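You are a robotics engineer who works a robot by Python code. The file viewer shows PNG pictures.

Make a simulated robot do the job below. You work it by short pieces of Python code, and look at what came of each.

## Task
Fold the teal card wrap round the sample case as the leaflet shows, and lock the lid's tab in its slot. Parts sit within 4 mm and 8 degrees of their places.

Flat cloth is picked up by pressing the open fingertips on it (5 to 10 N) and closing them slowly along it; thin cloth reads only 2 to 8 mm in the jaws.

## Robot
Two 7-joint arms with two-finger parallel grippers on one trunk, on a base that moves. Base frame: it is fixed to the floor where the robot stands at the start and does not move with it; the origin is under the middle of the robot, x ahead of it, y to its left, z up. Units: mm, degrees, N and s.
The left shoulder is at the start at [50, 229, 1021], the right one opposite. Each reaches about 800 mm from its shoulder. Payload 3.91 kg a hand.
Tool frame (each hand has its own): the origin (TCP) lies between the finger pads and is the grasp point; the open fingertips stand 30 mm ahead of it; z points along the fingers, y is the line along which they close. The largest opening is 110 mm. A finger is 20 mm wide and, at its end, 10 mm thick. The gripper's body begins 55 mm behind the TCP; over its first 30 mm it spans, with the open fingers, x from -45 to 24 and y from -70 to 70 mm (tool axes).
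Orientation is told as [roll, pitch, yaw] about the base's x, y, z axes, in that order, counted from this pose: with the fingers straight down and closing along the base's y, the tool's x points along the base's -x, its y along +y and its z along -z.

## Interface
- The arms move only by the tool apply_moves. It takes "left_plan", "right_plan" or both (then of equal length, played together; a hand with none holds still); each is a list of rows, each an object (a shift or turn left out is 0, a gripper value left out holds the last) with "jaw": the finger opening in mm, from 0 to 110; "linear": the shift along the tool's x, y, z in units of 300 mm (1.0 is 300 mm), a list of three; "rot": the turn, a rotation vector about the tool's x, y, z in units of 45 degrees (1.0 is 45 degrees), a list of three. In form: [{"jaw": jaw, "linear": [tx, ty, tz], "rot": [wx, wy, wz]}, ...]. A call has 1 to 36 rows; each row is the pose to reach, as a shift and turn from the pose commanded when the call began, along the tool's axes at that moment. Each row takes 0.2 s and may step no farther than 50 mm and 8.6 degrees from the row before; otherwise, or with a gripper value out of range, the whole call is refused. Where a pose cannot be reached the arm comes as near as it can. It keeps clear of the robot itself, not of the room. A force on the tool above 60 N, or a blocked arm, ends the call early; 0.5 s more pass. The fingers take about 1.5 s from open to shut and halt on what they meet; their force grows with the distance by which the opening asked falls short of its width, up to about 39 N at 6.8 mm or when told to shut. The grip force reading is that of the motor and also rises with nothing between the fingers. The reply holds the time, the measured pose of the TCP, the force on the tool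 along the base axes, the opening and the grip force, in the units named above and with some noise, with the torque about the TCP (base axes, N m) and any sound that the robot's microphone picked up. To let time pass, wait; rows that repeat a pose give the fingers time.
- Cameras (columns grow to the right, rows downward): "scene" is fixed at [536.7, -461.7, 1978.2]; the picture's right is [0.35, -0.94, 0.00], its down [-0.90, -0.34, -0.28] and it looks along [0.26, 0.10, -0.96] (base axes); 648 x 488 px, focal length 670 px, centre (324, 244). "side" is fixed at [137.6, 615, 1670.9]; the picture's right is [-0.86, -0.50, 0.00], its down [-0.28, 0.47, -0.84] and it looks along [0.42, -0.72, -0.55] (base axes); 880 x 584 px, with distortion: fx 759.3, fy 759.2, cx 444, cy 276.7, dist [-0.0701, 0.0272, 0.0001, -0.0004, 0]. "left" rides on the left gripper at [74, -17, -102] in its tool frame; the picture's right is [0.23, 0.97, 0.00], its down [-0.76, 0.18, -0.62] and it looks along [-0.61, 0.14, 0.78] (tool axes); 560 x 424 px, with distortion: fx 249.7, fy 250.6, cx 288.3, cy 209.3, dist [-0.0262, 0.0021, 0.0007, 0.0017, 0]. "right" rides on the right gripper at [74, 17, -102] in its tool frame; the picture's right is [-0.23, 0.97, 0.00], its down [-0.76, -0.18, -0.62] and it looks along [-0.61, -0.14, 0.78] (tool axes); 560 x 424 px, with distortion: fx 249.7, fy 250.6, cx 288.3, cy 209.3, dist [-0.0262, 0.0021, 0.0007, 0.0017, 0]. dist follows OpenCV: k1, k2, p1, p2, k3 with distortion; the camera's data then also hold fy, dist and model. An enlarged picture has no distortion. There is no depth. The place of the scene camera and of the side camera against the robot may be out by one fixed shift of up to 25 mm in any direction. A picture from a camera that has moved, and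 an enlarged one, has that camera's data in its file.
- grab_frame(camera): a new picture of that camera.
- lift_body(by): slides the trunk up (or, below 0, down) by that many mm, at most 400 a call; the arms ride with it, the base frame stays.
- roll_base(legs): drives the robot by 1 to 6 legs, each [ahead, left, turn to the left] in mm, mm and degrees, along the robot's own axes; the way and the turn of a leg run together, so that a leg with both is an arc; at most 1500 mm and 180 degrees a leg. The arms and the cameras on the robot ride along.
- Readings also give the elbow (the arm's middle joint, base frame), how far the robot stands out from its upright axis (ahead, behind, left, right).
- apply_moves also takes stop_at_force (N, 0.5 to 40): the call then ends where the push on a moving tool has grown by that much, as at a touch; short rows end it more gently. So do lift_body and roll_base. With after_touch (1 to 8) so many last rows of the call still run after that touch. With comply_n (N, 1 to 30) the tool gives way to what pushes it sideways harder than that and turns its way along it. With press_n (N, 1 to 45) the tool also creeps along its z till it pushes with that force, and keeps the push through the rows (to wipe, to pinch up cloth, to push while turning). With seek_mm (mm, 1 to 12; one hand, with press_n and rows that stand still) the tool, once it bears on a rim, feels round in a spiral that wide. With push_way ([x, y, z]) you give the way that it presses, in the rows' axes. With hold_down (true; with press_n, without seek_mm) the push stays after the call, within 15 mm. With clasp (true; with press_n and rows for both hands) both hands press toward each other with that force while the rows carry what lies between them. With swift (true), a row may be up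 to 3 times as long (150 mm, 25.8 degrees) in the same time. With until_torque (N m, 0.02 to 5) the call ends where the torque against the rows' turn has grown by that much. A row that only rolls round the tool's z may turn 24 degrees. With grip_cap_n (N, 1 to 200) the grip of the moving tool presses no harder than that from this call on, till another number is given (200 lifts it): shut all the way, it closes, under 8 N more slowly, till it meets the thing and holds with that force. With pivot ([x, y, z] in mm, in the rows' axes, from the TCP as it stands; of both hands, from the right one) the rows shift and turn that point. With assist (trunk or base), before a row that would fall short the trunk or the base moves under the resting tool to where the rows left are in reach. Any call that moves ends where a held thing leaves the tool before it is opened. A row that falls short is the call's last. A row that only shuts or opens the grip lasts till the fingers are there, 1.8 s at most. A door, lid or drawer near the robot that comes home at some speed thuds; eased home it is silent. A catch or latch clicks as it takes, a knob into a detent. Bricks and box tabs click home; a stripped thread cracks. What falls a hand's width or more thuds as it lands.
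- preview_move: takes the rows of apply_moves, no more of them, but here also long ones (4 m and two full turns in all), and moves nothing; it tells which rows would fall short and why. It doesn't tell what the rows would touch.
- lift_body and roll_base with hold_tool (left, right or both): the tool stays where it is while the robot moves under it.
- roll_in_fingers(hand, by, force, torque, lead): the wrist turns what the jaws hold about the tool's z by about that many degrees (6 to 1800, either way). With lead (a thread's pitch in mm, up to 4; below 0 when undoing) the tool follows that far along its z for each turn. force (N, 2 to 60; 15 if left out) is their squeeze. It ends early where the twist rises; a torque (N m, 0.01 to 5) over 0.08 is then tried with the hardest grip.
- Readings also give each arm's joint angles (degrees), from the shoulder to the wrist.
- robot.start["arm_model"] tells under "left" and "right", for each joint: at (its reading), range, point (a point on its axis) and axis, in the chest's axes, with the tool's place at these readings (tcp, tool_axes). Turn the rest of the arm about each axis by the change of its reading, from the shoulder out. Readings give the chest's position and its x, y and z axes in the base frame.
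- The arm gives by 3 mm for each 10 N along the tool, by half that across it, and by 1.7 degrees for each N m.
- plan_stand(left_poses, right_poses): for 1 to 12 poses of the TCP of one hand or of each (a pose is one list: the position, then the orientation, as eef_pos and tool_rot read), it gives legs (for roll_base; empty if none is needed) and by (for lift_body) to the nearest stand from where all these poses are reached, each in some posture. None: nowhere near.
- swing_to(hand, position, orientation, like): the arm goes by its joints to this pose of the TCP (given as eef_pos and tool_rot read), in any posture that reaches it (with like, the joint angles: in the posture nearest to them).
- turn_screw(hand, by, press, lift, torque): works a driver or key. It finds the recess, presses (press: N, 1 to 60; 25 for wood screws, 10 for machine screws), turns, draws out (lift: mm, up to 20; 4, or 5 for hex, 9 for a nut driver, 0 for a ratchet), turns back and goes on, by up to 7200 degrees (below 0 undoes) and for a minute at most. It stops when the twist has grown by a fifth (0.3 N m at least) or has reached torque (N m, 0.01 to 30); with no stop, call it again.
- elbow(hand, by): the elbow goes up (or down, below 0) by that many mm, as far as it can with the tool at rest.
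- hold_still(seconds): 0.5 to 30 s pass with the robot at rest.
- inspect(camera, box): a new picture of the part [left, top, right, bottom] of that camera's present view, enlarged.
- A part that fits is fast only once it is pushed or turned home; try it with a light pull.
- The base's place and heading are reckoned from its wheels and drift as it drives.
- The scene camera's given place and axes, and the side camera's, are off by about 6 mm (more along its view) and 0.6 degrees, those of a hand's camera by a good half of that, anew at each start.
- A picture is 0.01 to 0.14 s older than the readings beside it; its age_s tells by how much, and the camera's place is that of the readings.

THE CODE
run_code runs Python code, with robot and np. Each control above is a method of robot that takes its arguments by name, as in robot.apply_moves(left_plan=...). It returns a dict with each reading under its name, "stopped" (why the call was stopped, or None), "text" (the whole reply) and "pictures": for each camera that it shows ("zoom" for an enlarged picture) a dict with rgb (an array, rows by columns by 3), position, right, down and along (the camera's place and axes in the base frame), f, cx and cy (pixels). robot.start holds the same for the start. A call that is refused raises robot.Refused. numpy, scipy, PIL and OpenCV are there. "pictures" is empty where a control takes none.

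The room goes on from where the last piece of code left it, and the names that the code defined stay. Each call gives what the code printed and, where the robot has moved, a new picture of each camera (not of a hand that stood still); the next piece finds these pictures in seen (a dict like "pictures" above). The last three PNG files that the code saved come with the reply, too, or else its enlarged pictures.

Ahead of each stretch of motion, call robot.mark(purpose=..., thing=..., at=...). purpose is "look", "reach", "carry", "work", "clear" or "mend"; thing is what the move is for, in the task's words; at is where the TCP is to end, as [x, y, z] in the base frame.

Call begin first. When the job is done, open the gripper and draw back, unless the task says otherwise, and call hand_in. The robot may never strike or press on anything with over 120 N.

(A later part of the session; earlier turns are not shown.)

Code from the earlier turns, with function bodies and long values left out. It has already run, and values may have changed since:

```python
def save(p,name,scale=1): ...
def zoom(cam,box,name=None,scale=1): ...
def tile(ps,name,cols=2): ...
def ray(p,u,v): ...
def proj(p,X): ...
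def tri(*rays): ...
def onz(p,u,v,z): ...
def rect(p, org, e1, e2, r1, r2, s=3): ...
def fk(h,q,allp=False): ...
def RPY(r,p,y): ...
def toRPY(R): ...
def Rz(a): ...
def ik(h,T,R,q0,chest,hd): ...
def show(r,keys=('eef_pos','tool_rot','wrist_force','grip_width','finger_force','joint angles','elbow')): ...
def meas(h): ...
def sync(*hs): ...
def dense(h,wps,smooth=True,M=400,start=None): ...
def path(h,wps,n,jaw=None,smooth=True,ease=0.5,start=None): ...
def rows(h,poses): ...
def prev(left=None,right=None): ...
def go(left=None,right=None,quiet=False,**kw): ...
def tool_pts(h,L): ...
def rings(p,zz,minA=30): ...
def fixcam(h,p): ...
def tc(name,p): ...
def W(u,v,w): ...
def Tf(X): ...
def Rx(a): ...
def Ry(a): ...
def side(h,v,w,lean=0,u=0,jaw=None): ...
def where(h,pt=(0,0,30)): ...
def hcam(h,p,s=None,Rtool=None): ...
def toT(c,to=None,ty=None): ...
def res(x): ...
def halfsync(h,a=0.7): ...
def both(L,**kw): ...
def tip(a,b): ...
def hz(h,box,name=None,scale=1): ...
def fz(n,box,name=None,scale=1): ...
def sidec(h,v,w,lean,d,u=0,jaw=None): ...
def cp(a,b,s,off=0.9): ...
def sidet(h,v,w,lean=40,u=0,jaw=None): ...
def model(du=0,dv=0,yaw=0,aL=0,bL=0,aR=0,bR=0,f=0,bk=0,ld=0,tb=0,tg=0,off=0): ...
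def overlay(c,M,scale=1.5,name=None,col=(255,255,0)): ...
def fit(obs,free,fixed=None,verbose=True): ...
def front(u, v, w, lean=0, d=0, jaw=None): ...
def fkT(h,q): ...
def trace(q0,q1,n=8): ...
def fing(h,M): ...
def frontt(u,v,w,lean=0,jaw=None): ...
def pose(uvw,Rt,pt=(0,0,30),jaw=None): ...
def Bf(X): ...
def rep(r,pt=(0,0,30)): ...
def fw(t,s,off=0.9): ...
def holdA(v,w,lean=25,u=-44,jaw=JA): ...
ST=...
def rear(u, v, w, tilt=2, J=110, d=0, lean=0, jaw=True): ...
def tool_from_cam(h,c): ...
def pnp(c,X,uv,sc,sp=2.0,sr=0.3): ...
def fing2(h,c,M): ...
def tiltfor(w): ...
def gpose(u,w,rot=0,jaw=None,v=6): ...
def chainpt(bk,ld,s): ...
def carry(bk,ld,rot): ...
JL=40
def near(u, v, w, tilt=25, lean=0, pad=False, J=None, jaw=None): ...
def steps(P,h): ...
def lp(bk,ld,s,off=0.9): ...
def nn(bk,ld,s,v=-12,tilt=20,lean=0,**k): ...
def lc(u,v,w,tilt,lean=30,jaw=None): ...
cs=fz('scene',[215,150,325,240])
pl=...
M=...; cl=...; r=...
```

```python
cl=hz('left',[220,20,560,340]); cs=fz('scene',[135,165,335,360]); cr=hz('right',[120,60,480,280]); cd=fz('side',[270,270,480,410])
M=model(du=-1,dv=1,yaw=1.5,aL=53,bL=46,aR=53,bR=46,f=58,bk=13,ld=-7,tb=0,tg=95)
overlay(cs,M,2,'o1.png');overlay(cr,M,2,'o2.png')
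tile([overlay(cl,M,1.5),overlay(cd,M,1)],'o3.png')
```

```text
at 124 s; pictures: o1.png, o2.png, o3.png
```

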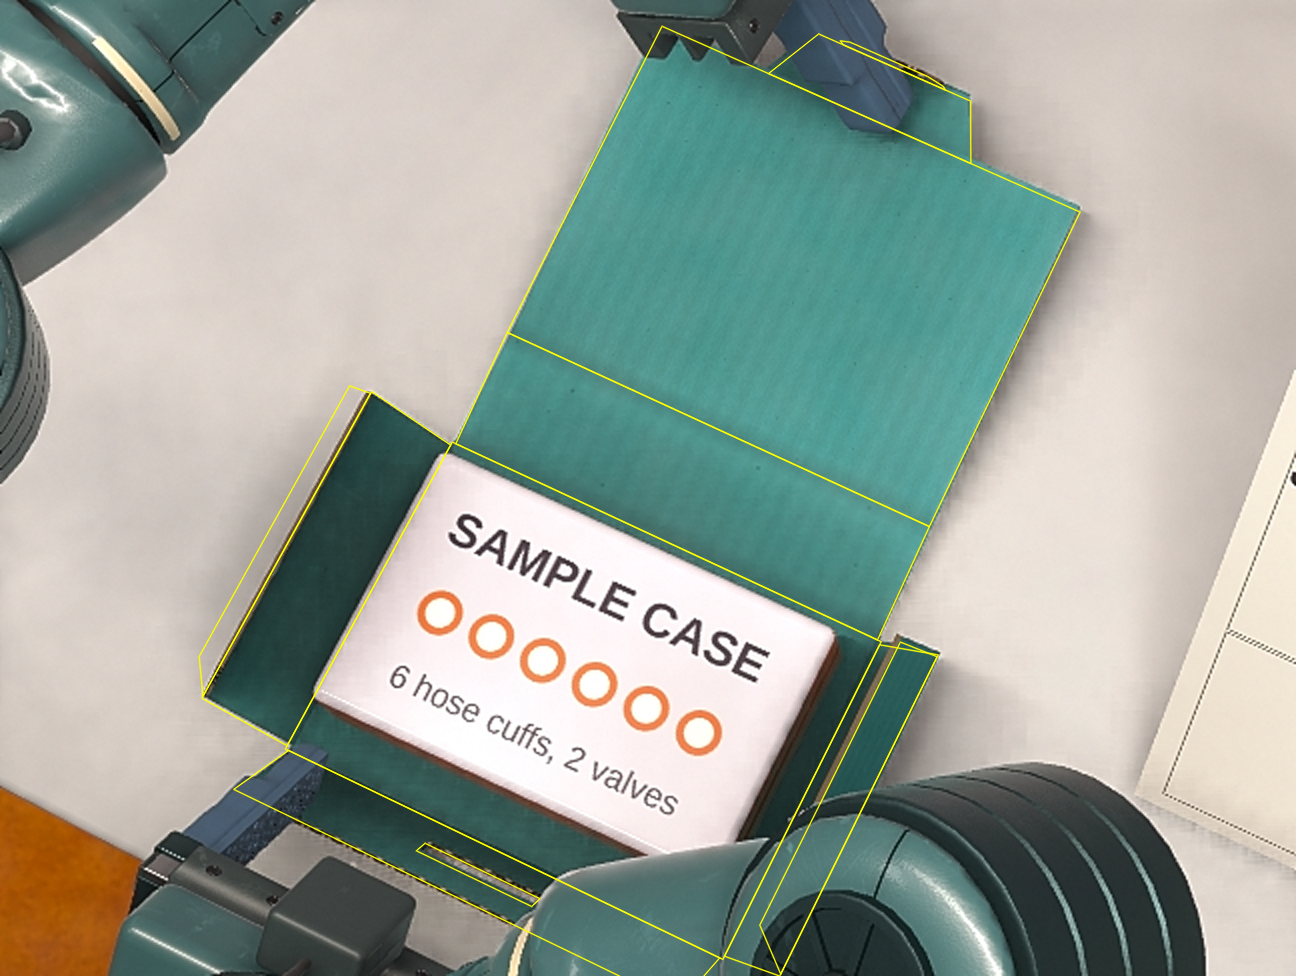

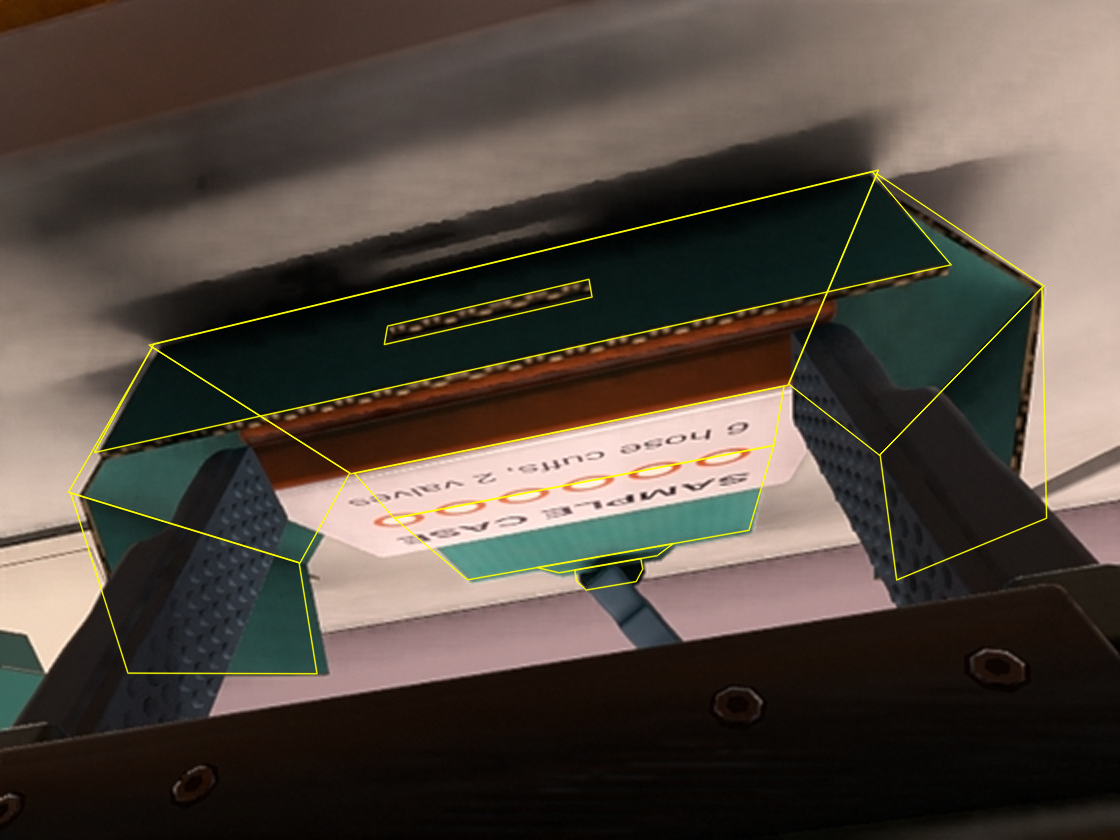

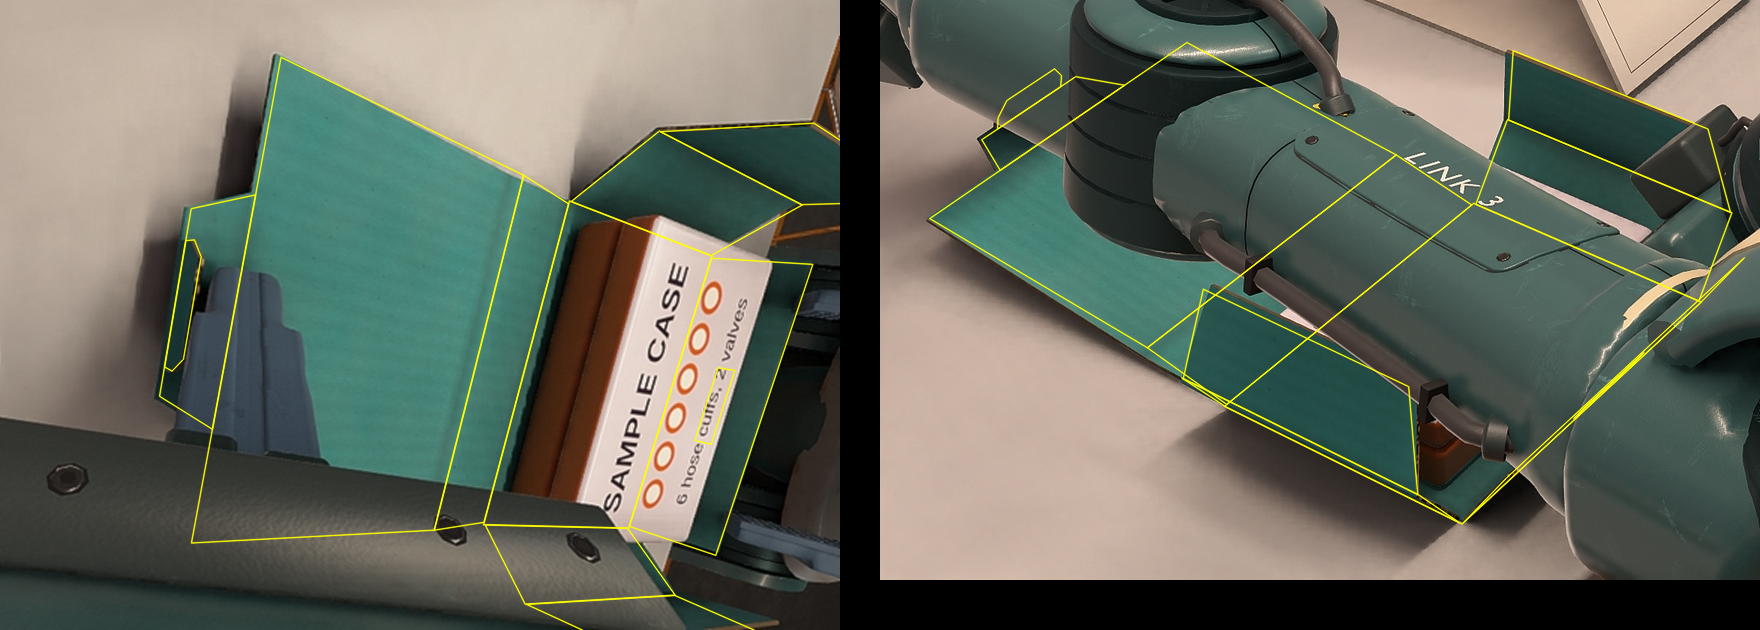

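```python
import linecache
ks=[k for k in linecache.cache if not k.startswith('/')]
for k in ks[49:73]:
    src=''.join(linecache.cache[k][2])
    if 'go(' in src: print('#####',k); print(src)
obs=[(cs,2,'lid',2,(1081,207)),(cs,2,'tab',2,(971,96)),(cs,2,'wallL',1,(371,392)),(cs,2,'wallL',2,(204,695)),(cs,2,'wallR',1,(938,654)),(cs,2,'flapR',1,(897,635)),(cs,2,'wallL',0,(452,444)),
(cr,2,'front',0,(877,172)),(cr,2,'front',3,(153,345)),(cr,2,'front',1,(950,269)),(cr,2,'front',2,(98,453)),(cr,2,'wallL',2,(1041,289)),(cr,2,'wallR',2,(77,494)),(cr,2,'flapR',1,(328,674)),(cr,2,'flapL',1,(873,580)),(cr,2,'lid',1,(752,532)),(cr,2,'lid',2,(470,582)),
(cl,1.5,'lid',2,(275,53)),(cl,1.5,'tab',2,(186,208)),(cl,1.5,'wallR',1,(658,129)),(cl,1.5,'flapR',1,(815,122)),(cl,1.5,'tongue',3,(202,255)),
(cd,1,'lid',1,(927-880,221)),(cd,1,'flapL',1,(1212-880,285)),(cd,1,'flapR',1,(1507-880,52)),(cd,1,'wallL',2,(1418-880,494))]
S4=fit(obs,dict(du=-1,dv=1,yaw=1.5,aL=53,bL=50,aR=53,bR=50,f=58,bk=13,ld=-7,tg=95),dict(tb=0))
def B4(X): return (np.array(X)-[S4['du'],S4['dv'],0])@Rz(S4['yaw'])
for nm,uv in dict(far1=(470,463),far2=(810,620),left1=(425,482),left2=(330,663),right1=(822,662),right2=(745,822),near1=(340,712),near2=(620,843)).items():
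    print(nm,B4(onz(cs,uv[0]/2,uv[1]/2,36.5)))
```

```text
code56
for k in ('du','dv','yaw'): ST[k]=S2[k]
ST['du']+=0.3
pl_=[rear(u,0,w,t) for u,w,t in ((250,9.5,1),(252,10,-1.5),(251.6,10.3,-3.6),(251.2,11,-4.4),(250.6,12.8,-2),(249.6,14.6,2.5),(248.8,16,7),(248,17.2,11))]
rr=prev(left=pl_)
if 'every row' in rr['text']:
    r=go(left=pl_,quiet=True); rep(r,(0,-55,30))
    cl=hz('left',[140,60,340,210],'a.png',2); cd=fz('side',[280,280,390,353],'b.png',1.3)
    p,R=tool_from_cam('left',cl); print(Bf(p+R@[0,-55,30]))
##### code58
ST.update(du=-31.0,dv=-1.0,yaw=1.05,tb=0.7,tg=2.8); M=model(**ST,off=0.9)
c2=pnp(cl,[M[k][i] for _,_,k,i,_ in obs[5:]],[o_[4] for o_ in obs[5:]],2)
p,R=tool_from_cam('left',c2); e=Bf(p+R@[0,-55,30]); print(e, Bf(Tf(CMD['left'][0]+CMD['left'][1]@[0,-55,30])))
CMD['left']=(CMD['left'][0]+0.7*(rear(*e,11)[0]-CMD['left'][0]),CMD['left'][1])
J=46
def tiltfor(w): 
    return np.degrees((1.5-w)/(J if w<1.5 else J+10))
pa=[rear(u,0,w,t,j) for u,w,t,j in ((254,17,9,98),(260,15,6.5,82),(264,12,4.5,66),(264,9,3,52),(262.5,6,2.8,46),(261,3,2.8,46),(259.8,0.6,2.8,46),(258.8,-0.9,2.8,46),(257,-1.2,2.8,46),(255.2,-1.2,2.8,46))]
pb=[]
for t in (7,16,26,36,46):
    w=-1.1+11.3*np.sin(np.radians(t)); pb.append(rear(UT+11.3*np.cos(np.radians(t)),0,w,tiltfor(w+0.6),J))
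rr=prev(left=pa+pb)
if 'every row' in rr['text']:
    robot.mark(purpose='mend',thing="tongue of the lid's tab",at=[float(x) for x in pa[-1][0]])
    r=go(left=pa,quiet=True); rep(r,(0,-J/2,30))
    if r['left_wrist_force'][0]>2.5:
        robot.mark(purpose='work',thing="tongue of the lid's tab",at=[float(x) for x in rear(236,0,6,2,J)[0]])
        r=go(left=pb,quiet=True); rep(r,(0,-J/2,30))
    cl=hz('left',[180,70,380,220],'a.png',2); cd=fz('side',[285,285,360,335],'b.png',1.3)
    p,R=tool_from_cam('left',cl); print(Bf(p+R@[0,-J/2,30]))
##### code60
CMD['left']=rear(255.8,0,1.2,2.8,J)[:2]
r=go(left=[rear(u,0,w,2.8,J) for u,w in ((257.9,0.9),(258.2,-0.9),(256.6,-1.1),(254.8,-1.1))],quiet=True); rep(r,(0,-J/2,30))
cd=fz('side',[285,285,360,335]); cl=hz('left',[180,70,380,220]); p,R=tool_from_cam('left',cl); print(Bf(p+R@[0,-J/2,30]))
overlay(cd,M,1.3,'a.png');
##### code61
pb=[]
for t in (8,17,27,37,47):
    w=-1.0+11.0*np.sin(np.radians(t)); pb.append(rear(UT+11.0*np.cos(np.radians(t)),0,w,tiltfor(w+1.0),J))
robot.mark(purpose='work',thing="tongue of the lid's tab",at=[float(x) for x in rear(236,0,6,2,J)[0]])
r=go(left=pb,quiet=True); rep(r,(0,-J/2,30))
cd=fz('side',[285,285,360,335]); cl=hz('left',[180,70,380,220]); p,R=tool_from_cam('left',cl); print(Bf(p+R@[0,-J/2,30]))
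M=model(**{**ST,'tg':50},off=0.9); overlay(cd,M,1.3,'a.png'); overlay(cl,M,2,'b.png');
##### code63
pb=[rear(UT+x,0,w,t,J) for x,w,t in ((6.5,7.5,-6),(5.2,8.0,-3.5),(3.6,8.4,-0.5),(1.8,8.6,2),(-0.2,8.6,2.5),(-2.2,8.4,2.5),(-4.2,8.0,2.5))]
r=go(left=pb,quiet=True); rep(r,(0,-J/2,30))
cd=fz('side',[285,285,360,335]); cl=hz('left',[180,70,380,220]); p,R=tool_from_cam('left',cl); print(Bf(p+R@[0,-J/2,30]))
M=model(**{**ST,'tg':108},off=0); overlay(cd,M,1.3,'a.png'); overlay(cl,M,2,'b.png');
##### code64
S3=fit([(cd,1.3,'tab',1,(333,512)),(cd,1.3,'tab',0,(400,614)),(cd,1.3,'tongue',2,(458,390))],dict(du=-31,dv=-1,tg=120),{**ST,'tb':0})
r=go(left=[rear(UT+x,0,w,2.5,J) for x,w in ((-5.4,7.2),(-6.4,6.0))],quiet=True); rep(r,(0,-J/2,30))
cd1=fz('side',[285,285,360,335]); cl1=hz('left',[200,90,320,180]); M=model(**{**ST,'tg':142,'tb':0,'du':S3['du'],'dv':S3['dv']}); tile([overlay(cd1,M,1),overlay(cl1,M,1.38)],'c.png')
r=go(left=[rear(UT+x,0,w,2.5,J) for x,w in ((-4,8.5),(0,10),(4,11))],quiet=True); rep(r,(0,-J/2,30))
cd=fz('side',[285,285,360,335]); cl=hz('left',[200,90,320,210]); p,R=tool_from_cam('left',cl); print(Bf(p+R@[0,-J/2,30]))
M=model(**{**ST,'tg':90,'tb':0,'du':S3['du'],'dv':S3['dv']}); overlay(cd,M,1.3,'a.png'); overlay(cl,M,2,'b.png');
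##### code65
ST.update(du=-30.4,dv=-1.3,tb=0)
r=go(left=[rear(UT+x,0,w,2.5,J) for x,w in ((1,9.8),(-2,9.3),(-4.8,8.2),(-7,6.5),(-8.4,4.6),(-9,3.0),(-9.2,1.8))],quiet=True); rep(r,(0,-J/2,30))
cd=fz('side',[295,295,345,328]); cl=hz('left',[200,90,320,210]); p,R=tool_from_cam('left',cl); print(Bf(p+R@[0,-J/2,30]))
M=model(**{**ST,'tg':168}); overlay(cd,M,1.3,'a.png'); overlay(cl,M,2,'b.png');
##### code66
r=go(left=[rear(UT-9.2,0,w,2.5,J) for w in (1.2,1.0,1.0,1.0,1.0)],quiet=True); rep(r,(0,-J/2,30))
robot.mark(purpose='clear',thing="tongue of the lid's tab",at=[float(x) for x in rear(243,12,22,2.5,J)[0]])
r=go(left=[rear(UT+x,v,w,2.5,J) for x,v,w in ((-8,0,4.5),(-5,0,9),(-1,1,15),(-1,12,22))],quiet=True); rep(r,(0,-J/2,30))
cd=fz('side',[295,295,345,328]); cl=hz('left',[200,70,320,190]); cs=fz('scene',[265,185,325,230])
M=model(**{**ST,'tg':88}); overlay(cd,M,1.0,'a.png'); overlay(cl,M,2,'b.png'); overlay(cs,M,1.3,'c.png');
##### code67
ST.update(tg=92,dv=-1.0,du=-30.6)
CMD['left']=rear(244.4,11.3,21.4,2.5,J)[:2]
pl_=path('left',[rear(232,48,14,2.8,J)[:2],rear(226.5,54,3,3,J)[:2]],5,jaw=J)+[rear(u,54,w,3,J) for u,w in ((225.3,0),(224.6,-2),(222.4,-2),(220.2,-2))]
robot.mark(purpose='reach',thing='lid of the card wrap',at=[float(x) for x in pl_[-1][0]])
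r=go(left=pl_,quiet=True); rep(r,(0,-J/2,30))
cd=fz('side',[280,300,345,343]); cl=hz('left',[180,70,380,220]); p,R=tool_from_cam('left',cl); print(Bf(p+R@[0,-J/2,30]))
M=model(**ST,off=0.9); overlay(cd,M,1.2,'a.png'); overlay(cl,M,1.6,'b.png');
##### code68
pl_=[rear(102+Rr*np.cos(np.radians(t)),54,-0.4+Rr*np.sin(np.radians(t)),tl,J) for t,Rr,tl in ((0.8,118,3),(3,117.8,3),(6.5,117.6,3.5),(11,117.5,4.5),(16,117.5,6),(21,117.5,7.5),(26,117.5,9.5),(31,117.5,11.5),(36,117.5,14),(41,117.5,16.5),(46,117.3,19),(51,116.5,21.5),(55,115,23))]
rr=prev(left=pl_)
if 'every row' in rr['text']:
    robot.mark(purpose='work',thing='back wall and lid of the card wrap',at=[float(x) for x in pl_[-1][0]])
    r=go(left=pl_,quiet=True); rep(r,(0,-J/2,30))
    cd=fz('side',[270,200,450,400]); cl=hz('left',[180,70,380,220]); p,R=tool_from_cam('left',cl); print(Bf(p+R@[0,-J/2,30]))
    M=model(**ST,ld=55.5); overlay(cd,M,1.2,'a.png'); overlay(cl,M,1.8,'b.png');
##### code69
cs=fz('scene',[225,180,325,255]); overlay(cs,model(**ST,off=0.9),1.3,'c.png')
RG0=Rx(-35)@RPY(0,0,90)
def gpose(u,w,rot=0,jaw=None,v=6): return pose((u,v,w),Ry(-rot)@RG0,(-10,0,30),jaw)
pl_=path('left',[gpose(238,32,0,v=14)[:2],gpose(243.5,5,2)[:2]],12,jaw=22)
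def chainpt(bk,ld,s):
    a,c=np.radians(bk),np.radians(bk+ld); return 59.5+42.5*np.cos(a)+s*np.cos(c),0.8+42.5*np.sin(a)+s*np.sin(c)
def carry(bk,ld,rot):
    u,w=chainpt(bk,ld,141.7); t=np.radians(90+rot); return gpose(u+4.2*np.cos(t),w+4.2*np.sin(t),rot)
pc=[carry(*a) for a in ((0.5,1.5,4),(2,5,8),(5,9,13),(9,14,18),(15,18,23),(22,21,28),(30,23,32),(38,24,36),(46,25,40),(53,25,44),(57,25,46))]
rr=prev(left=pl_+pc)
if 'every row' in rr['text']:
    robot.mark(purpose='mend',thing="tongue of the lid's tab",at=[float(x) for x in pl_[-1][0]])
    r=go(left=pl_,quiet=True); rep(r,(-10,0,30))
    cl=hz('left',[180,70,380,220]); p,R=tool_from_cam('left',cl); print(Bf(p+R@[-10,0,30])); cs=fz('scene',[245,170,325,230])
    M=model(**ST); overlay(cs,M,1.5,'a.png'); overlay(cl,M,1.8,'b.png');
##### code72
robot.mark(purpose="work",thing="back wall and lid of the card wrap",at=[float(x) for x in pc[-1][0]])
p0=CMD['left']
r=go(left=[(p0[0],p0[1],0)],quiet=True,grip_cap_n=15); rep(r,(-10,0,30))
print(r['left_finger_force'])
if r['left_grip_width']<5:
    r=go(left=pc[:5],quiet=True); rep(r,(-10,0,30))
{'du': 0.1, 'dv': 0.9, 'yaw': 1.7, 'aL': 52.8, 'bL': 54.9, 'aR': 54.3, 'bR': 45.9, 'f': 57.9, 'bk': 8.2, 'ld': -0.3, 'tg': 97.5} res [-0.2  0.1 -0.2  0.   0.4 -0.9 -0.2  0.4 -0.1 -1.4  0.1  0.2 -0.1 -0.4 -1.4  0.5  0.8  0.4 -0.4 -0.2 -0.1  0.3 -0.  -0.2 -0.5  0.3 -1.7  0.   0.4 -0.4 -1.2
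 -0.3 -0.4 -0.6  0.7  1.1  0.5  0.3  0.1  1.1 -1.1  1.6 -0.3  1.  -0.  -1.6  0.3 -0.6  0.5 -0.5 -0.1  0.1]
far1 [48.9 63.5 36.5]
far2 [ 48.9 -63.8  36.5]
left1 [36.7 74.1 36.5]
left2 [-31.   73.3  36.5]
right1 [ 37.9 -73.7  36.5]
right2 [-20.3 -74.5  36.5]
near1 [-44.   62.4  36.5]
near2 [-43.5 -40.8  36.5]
at 124 s; pictures: none, as the robot has not moved
```

```python
ST.update({k:S4[k] for k in ST})
def casem(cu,cv,cy=0,S=S4):
    out={}
    for nm,w in (('top',36.0),('bot',2.2)):
        P=np.array([(46.85,75,w),(46.85,-75,w),(-46.85,-75,w),(-46.85,75,w)])@Rz(cy).T+[cu,cv,0]
        out[nm]=P@Rz(S['yaw']).T+[S['du'],S['dv'],0]
    return out
c1=fz('scene',[140,235,248,316]); c2=fz('scene',[200,265,308,346])
M={**{k:v for k,v in model(**S4).items() if k in('wallL','wallR','front')},'c':casem(3,0)['top']}
overlay(c1,M,2,'o1.png');overlay(c2,M,2,'o2.png')
c3=hz('left',[410,95,560,300]); c4=fz('side',[385,360,435,400])
M={**{k:v for k,v in model(**S4).items() if k in('wallL','wallR','front')},**casem(3,0)}
tile([overlay(c3,M,2),overlay(c4,M,1)],'o3.png')
```

```text
at 124 s; pictures: o1.png, o2.png
```

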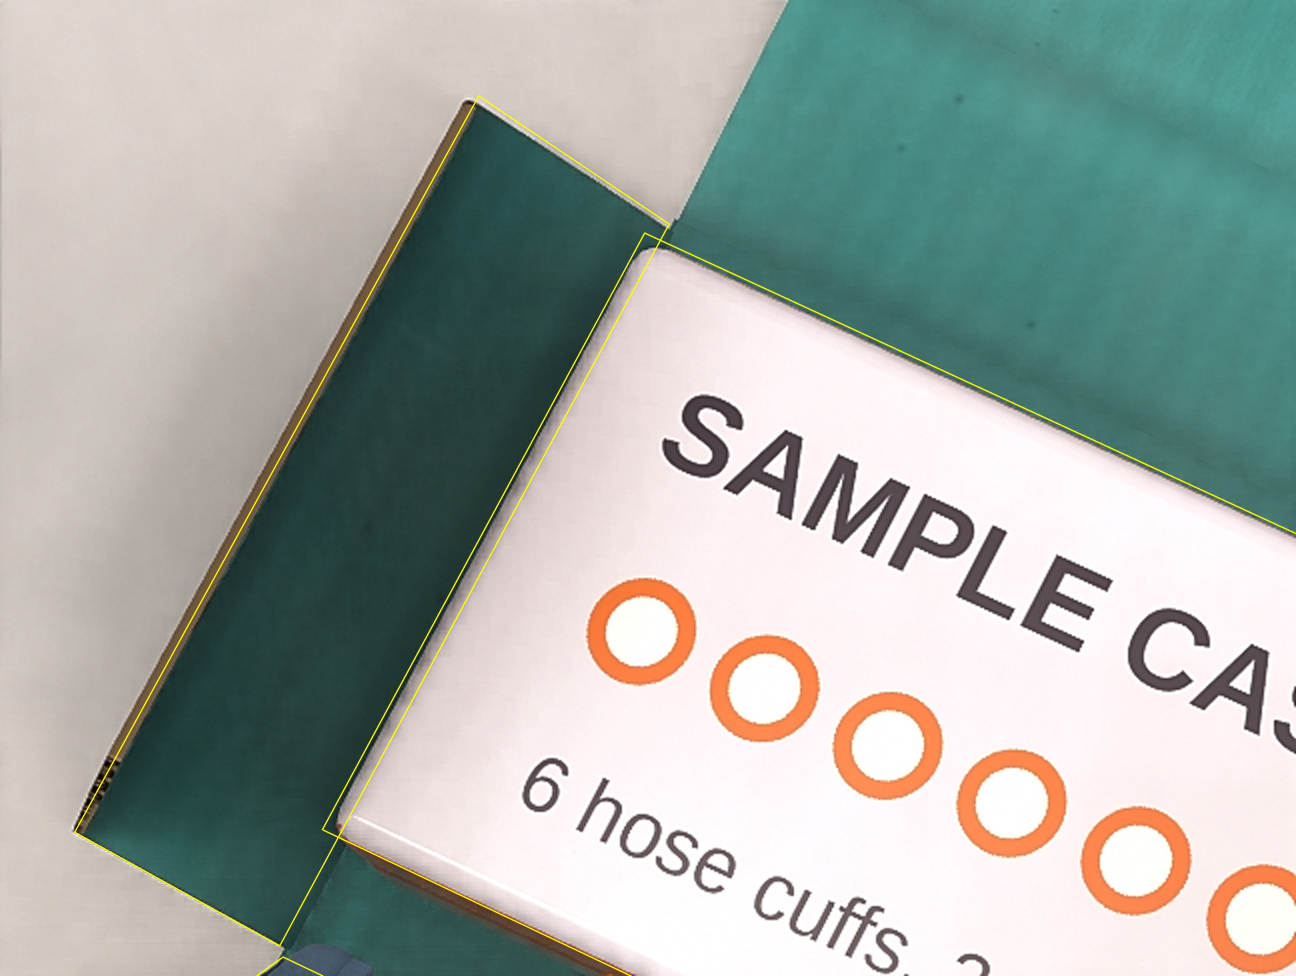

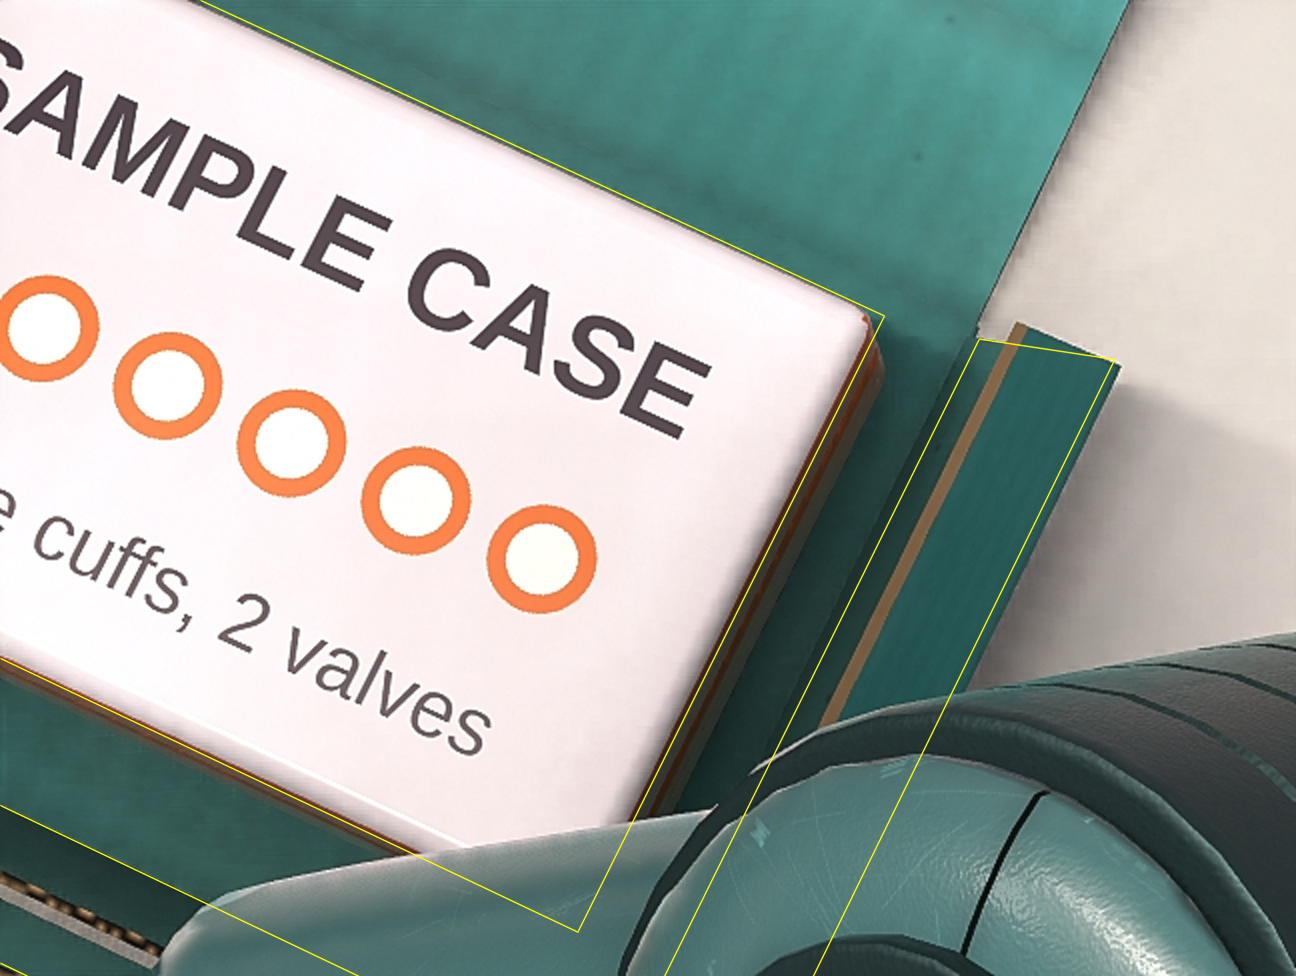

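```python
a=fz('scene',[418,248,510,312]); b=fz('scene',[355,262,430,318]); c=fz('scene',[470,312,560,372])
save(a,'o1.png',2); save(b,'o2.png',2); save(c,'o3.png',2)
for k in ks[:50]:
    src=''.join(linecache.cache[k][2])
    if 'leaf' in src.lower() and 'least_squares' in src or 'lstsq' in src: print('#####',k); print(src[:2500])
```

```text
at 124 s; pictures: o1.png, o2.png, o3.png
```

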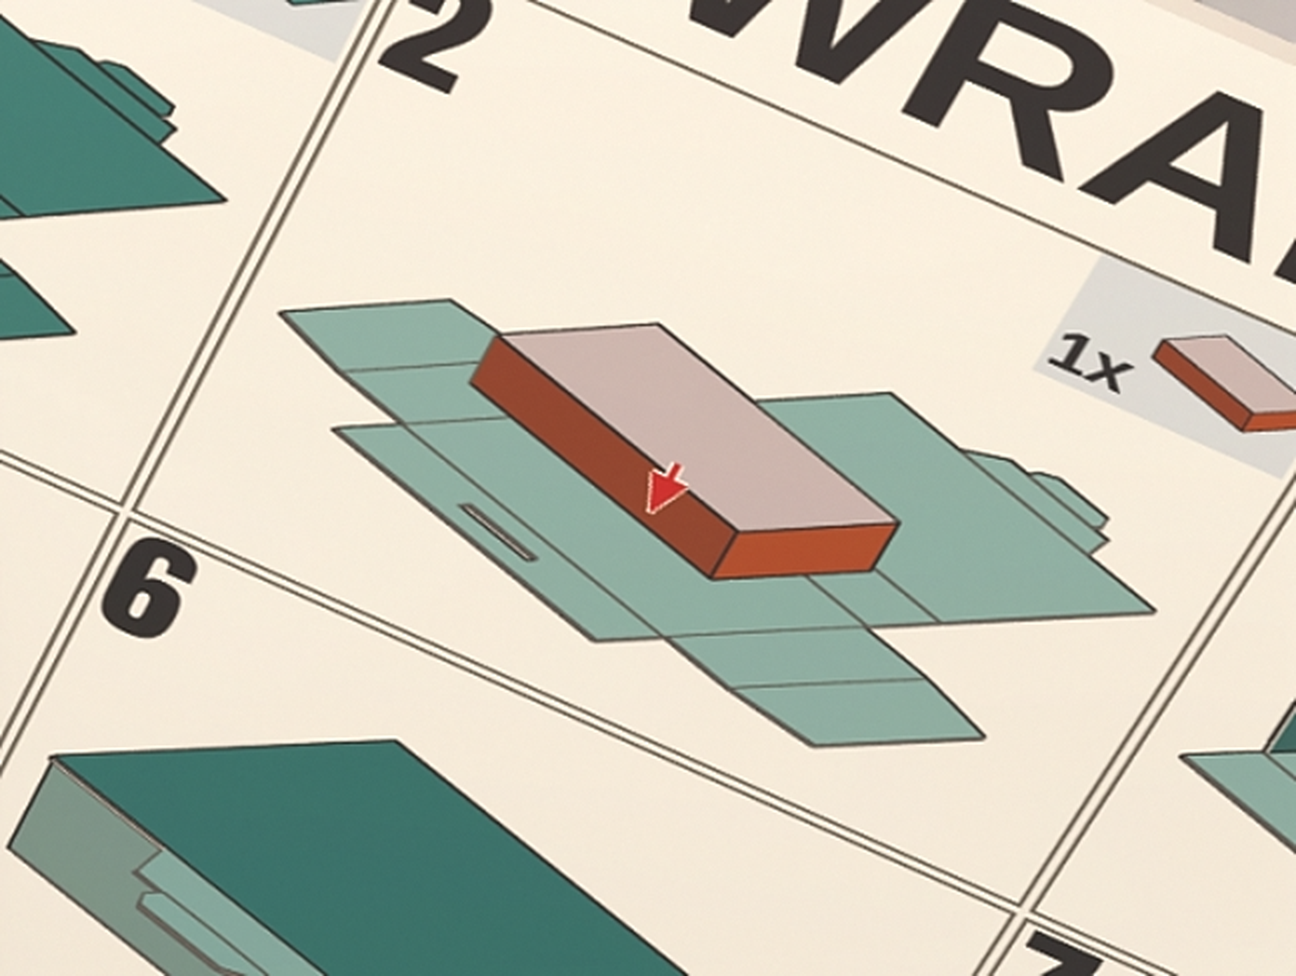

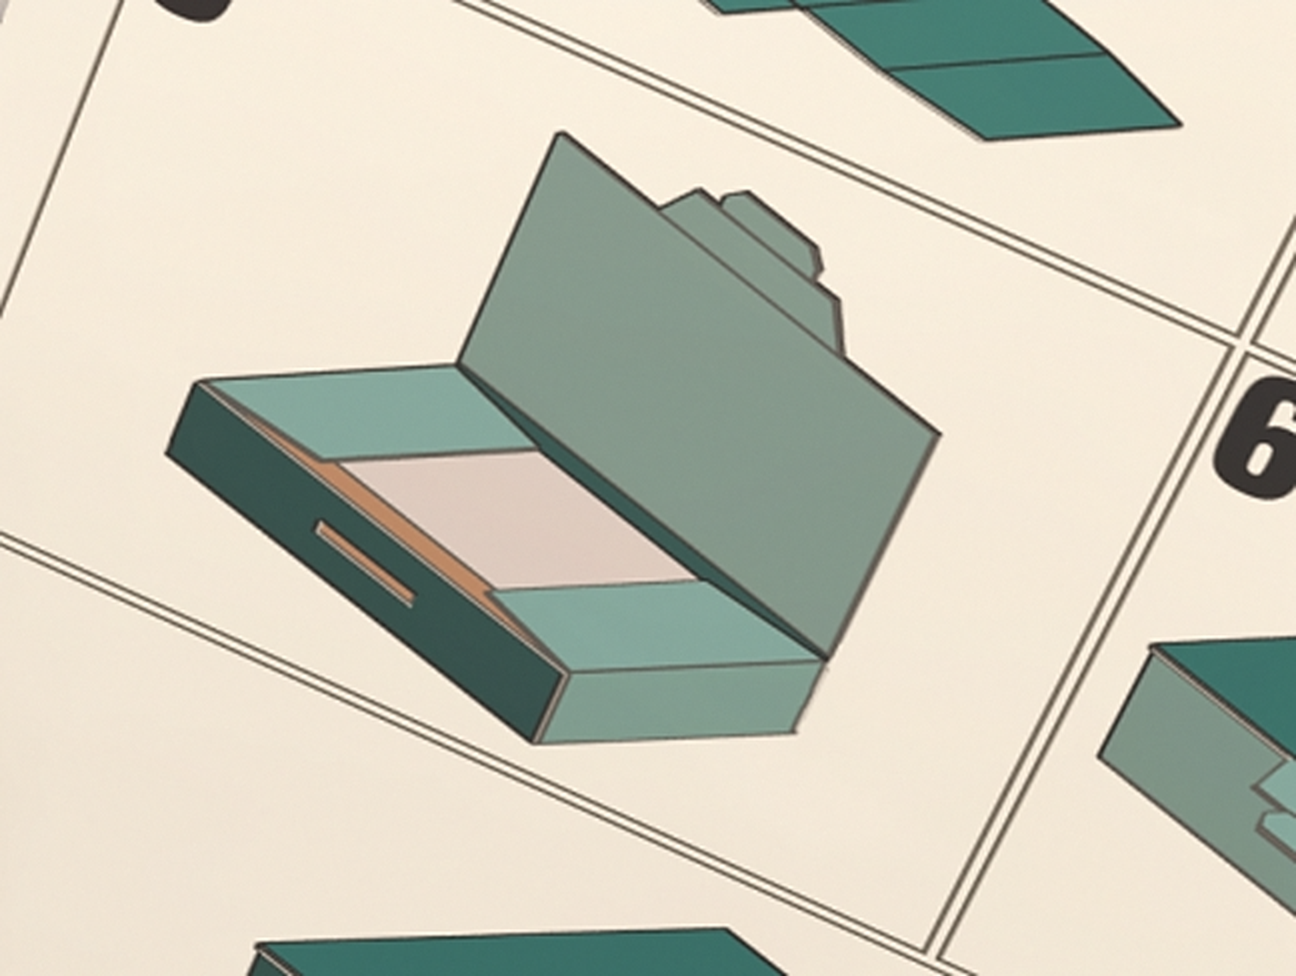

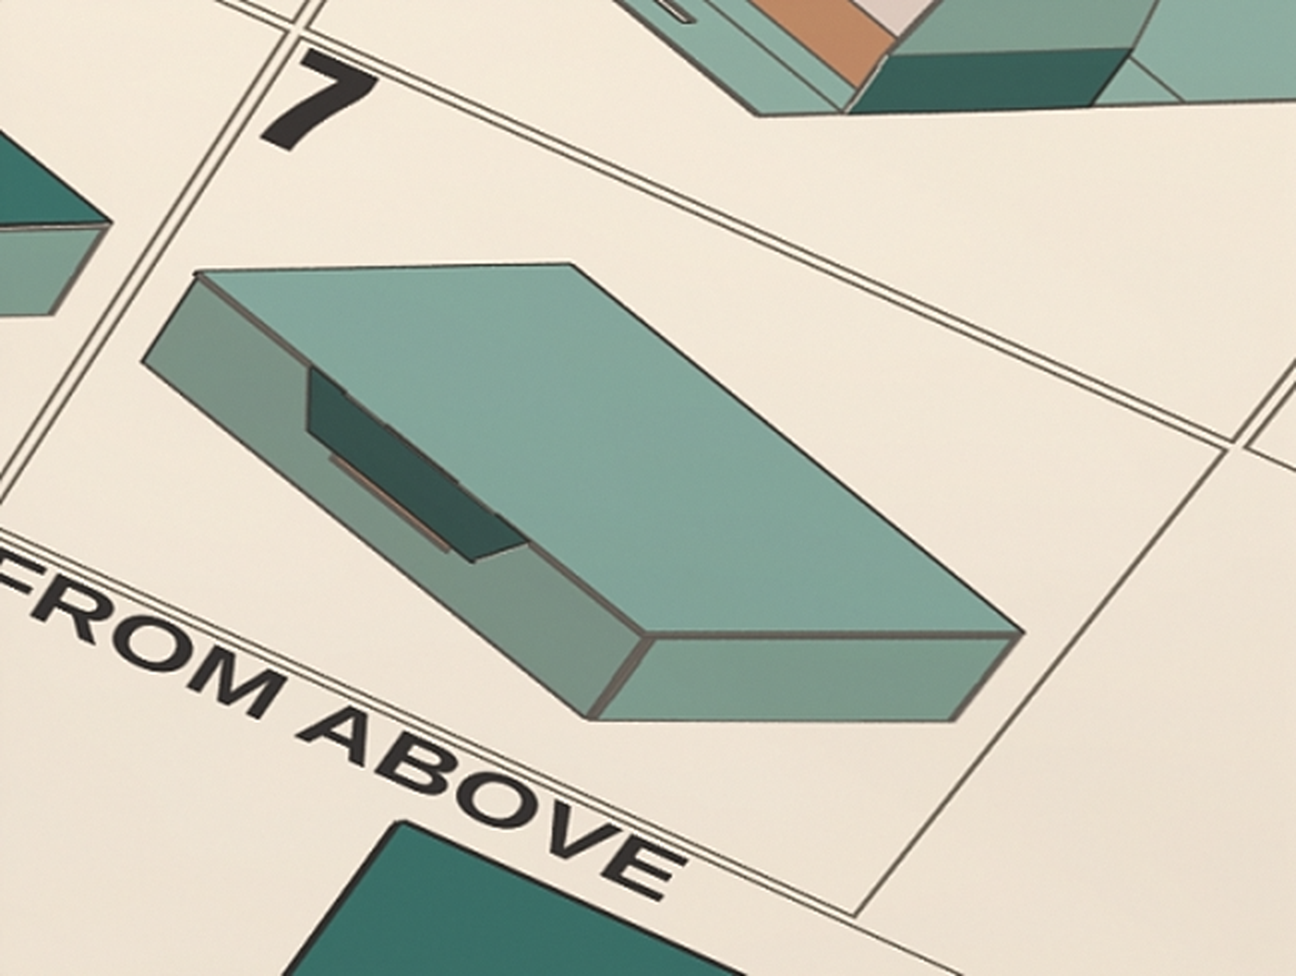

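```python
print(ST, Bf(where('left',(-10,0,30))), Bf(where('right',(10,0,30))))
pl=path('left',[lc(203,8,58,10,31),lc(140,65,96,6,35),lc(60,128,80,2,39),lc(22,128,58,0,40),side('left',101,65,40,16)],12,ease=0.35)
pl=[(p,R,0 if i<2 else JL) for i,(p,R,_) in enumerate(pl)]
pl+=[side('left',*cp(a,b,35),40,16) for a,b in ((57,55),(66,55),(76,56),(86,58))]+[sidet('left',*cp(a,b,15),40,16) for a,b in ((90,66),(91,76),(91,85),(91,90))]
pr=path('right',[frontt(-80,-8,42,37),frontt(-82,-48,42,35),frontt(-72,-61,39,35),front(-49,-61,31,35)],16,ease=0.6)
pr+=[pr[-1]]*(len(pl)-len(pr))
print(steps(pl,'left'))
for a,b in zip(pl,pr): print(np.round(Bf(Tf(a[0]+a[1]@np.array([10,0,30])))),np.round(Bf(Tf(a[0]+a[1]@np.array([-10,0,30])))),np.round(Bf(Tf(b[0]+b[1]@np.array([10,0,30])))),np.round(Bf(Tf(b[0]+b[1]@np.array([-10,-54,30])))))
r=prev(left=pl,right=pr)
```

```text
{'du': 0.1, 'dv': 0.9, 'yaw': 1.7, 'aL': 52.8, 'bL': 54.9, 'aR': 54.3, 'bR': 45.9, 'f': 57.9, 'tb': 0, 'tg': 97.5} [222.4   2.8  25.7] [-72.8   1.   34.8]
[[19.1 20.  23.  28.9 30.8 29.6 32.4 30.7 24.8 24.2 21.9 16.2  8.9 10.4 12.1 12.6  3.9  3.2  2.4  1.3]
 [ 1.5  1.8  1.4  1.6  1.7  1.7  1.6  1.5  1.4  1.2  1.1  0.2  0.   0.   0.   0.   0.   0.   0.   0. ]]
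[215. -13.  54.] [213.   4.  44.] [-74.  -1.  38.] [-59. -55.  51.]
[204.  -9.  69.] [202.   8.  59.] [-76.  -3.  40.] [-61. -57.  52.]
[189.   1.  83.] [187.  18.  73.] [-78.  -5.  41.] [-63. -59.  54.]
[171.  19.  97.] [169.  36.  86.] [-80.  -9.  42.] [-64. -63.  54.]
[151.  40. 106.] [150.  56.  95.] [-81. -14.  42.] [-65. -68.  54.]
[130.  60. 107.] [128.  76.  96.] [-82. -21.  42.] [-66. -75.  54.]
[108.  82. 104.] [107.  98.  92.] [-82. -30.  42.] [-66. -84.  54.]
[ 85. 102. 100.] [ 85. 118.  87.] [-82. -38.  42.] [-66. -92.  54.]
[ 64. 112.  94.] [ 64. 128.  81.] [-82. -46.  42.] [ -66. -100.   54.]
[ 42. 113.  84.] [ 42. 129.  71.] [-80. -54.  42.] [ -63. -108.   53.]
[ 24. 113.  72.] [ 24. 128.  60.] [-74. -60.  40.] [ -58. -114.   51.]
[ 16. 101.  65.] [ 16. 116.  52.] [-71. -61.  38.] [ -54. -115.   49.]
[16. 92. 67.] [ 16. 108.  54.] [-69. -61.  33.] [ -52. -115.   45.]
[16. 82. 67.] [16. 97. 54.] [-67. -61.  28.] [ -51. -115.   40.]
[16. 70. 66.] [16. 85. 53.] [-66. -61.  23.] [ -50. -115.   35.]
[16. 58. 62.] [16. 73. 49.] [-65. -61.  20.] [ -49. -115.   31.]
[16. 54. 60.] [16. 70. 47.] [-65. -61.  20.] [ -49. -115.   31.]
[16. 53. 57.] [16. 68. 45.] [-65. -61.  20.] [ -49. -115.   31.]
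[16. 52. 55.] [16. 67. 42.] [-65. -61.  20.] [ -49. -115.   31.]
[16. 52. 54.] [16. 67. 41.] [-65. -61.  20.] [ -49. -115.   31.]
preview: every row is in reach
at 124 s; pictures: scene, side
```

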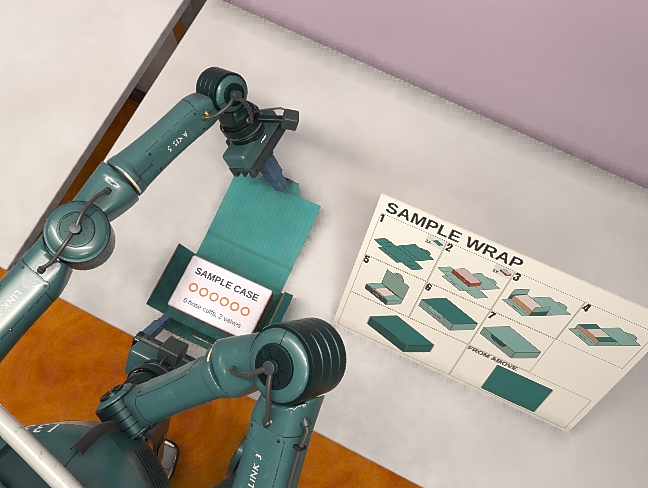

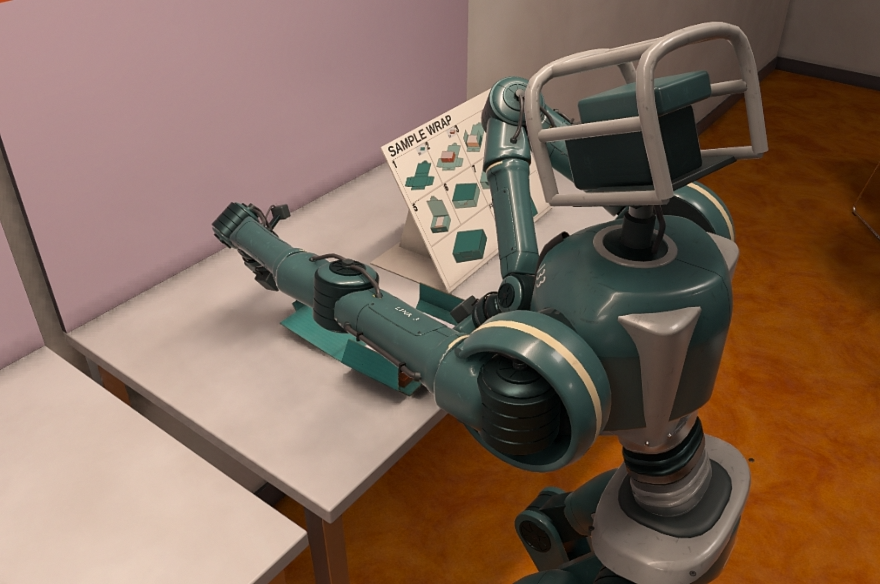

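```python
robot.mark(purpose="mend",thing="side flaps of the card wrap",at=[float(x) for x in pl[-1][0]])
r=go(left=pl,right=pr,quiet=True); rep(r,(-10,0,30))
ST.update(aL=91,bL=90)
cl=hz('left',[130,0,500,280]); cs=fz('scene',[135,165,335,360]); cr=hz('right',[120,60,540,300])
M=model(**ST,bk=18,ld=-1)
overlay(cs,M,2,'o1.png');overlay(cr,M,2,'o2.png');overlay(cl,M,2,'o3.png');
```

```text
err left [ 1.5  0.5 -0.7] [-0.3  0.   0. ]
  err right [ 1.   1.2 -3.9] [-0.3  0.5  0. ]
left pt [17.4 67.8 40.3] F [0.6, 0.1, 1.0] mean None M [-0.02, 0.0, -0.02] jaw 39.9
right pt [-48.3 -59.8  26.9] F [-0.1, -0.9, 0.0] mean None M [-0.01, -0.03, -0.03] jaw 108.1
t 127.8 None []
at 128 s; pictures: scene, right, left, side, o1.png, o2.png, o3.png
```

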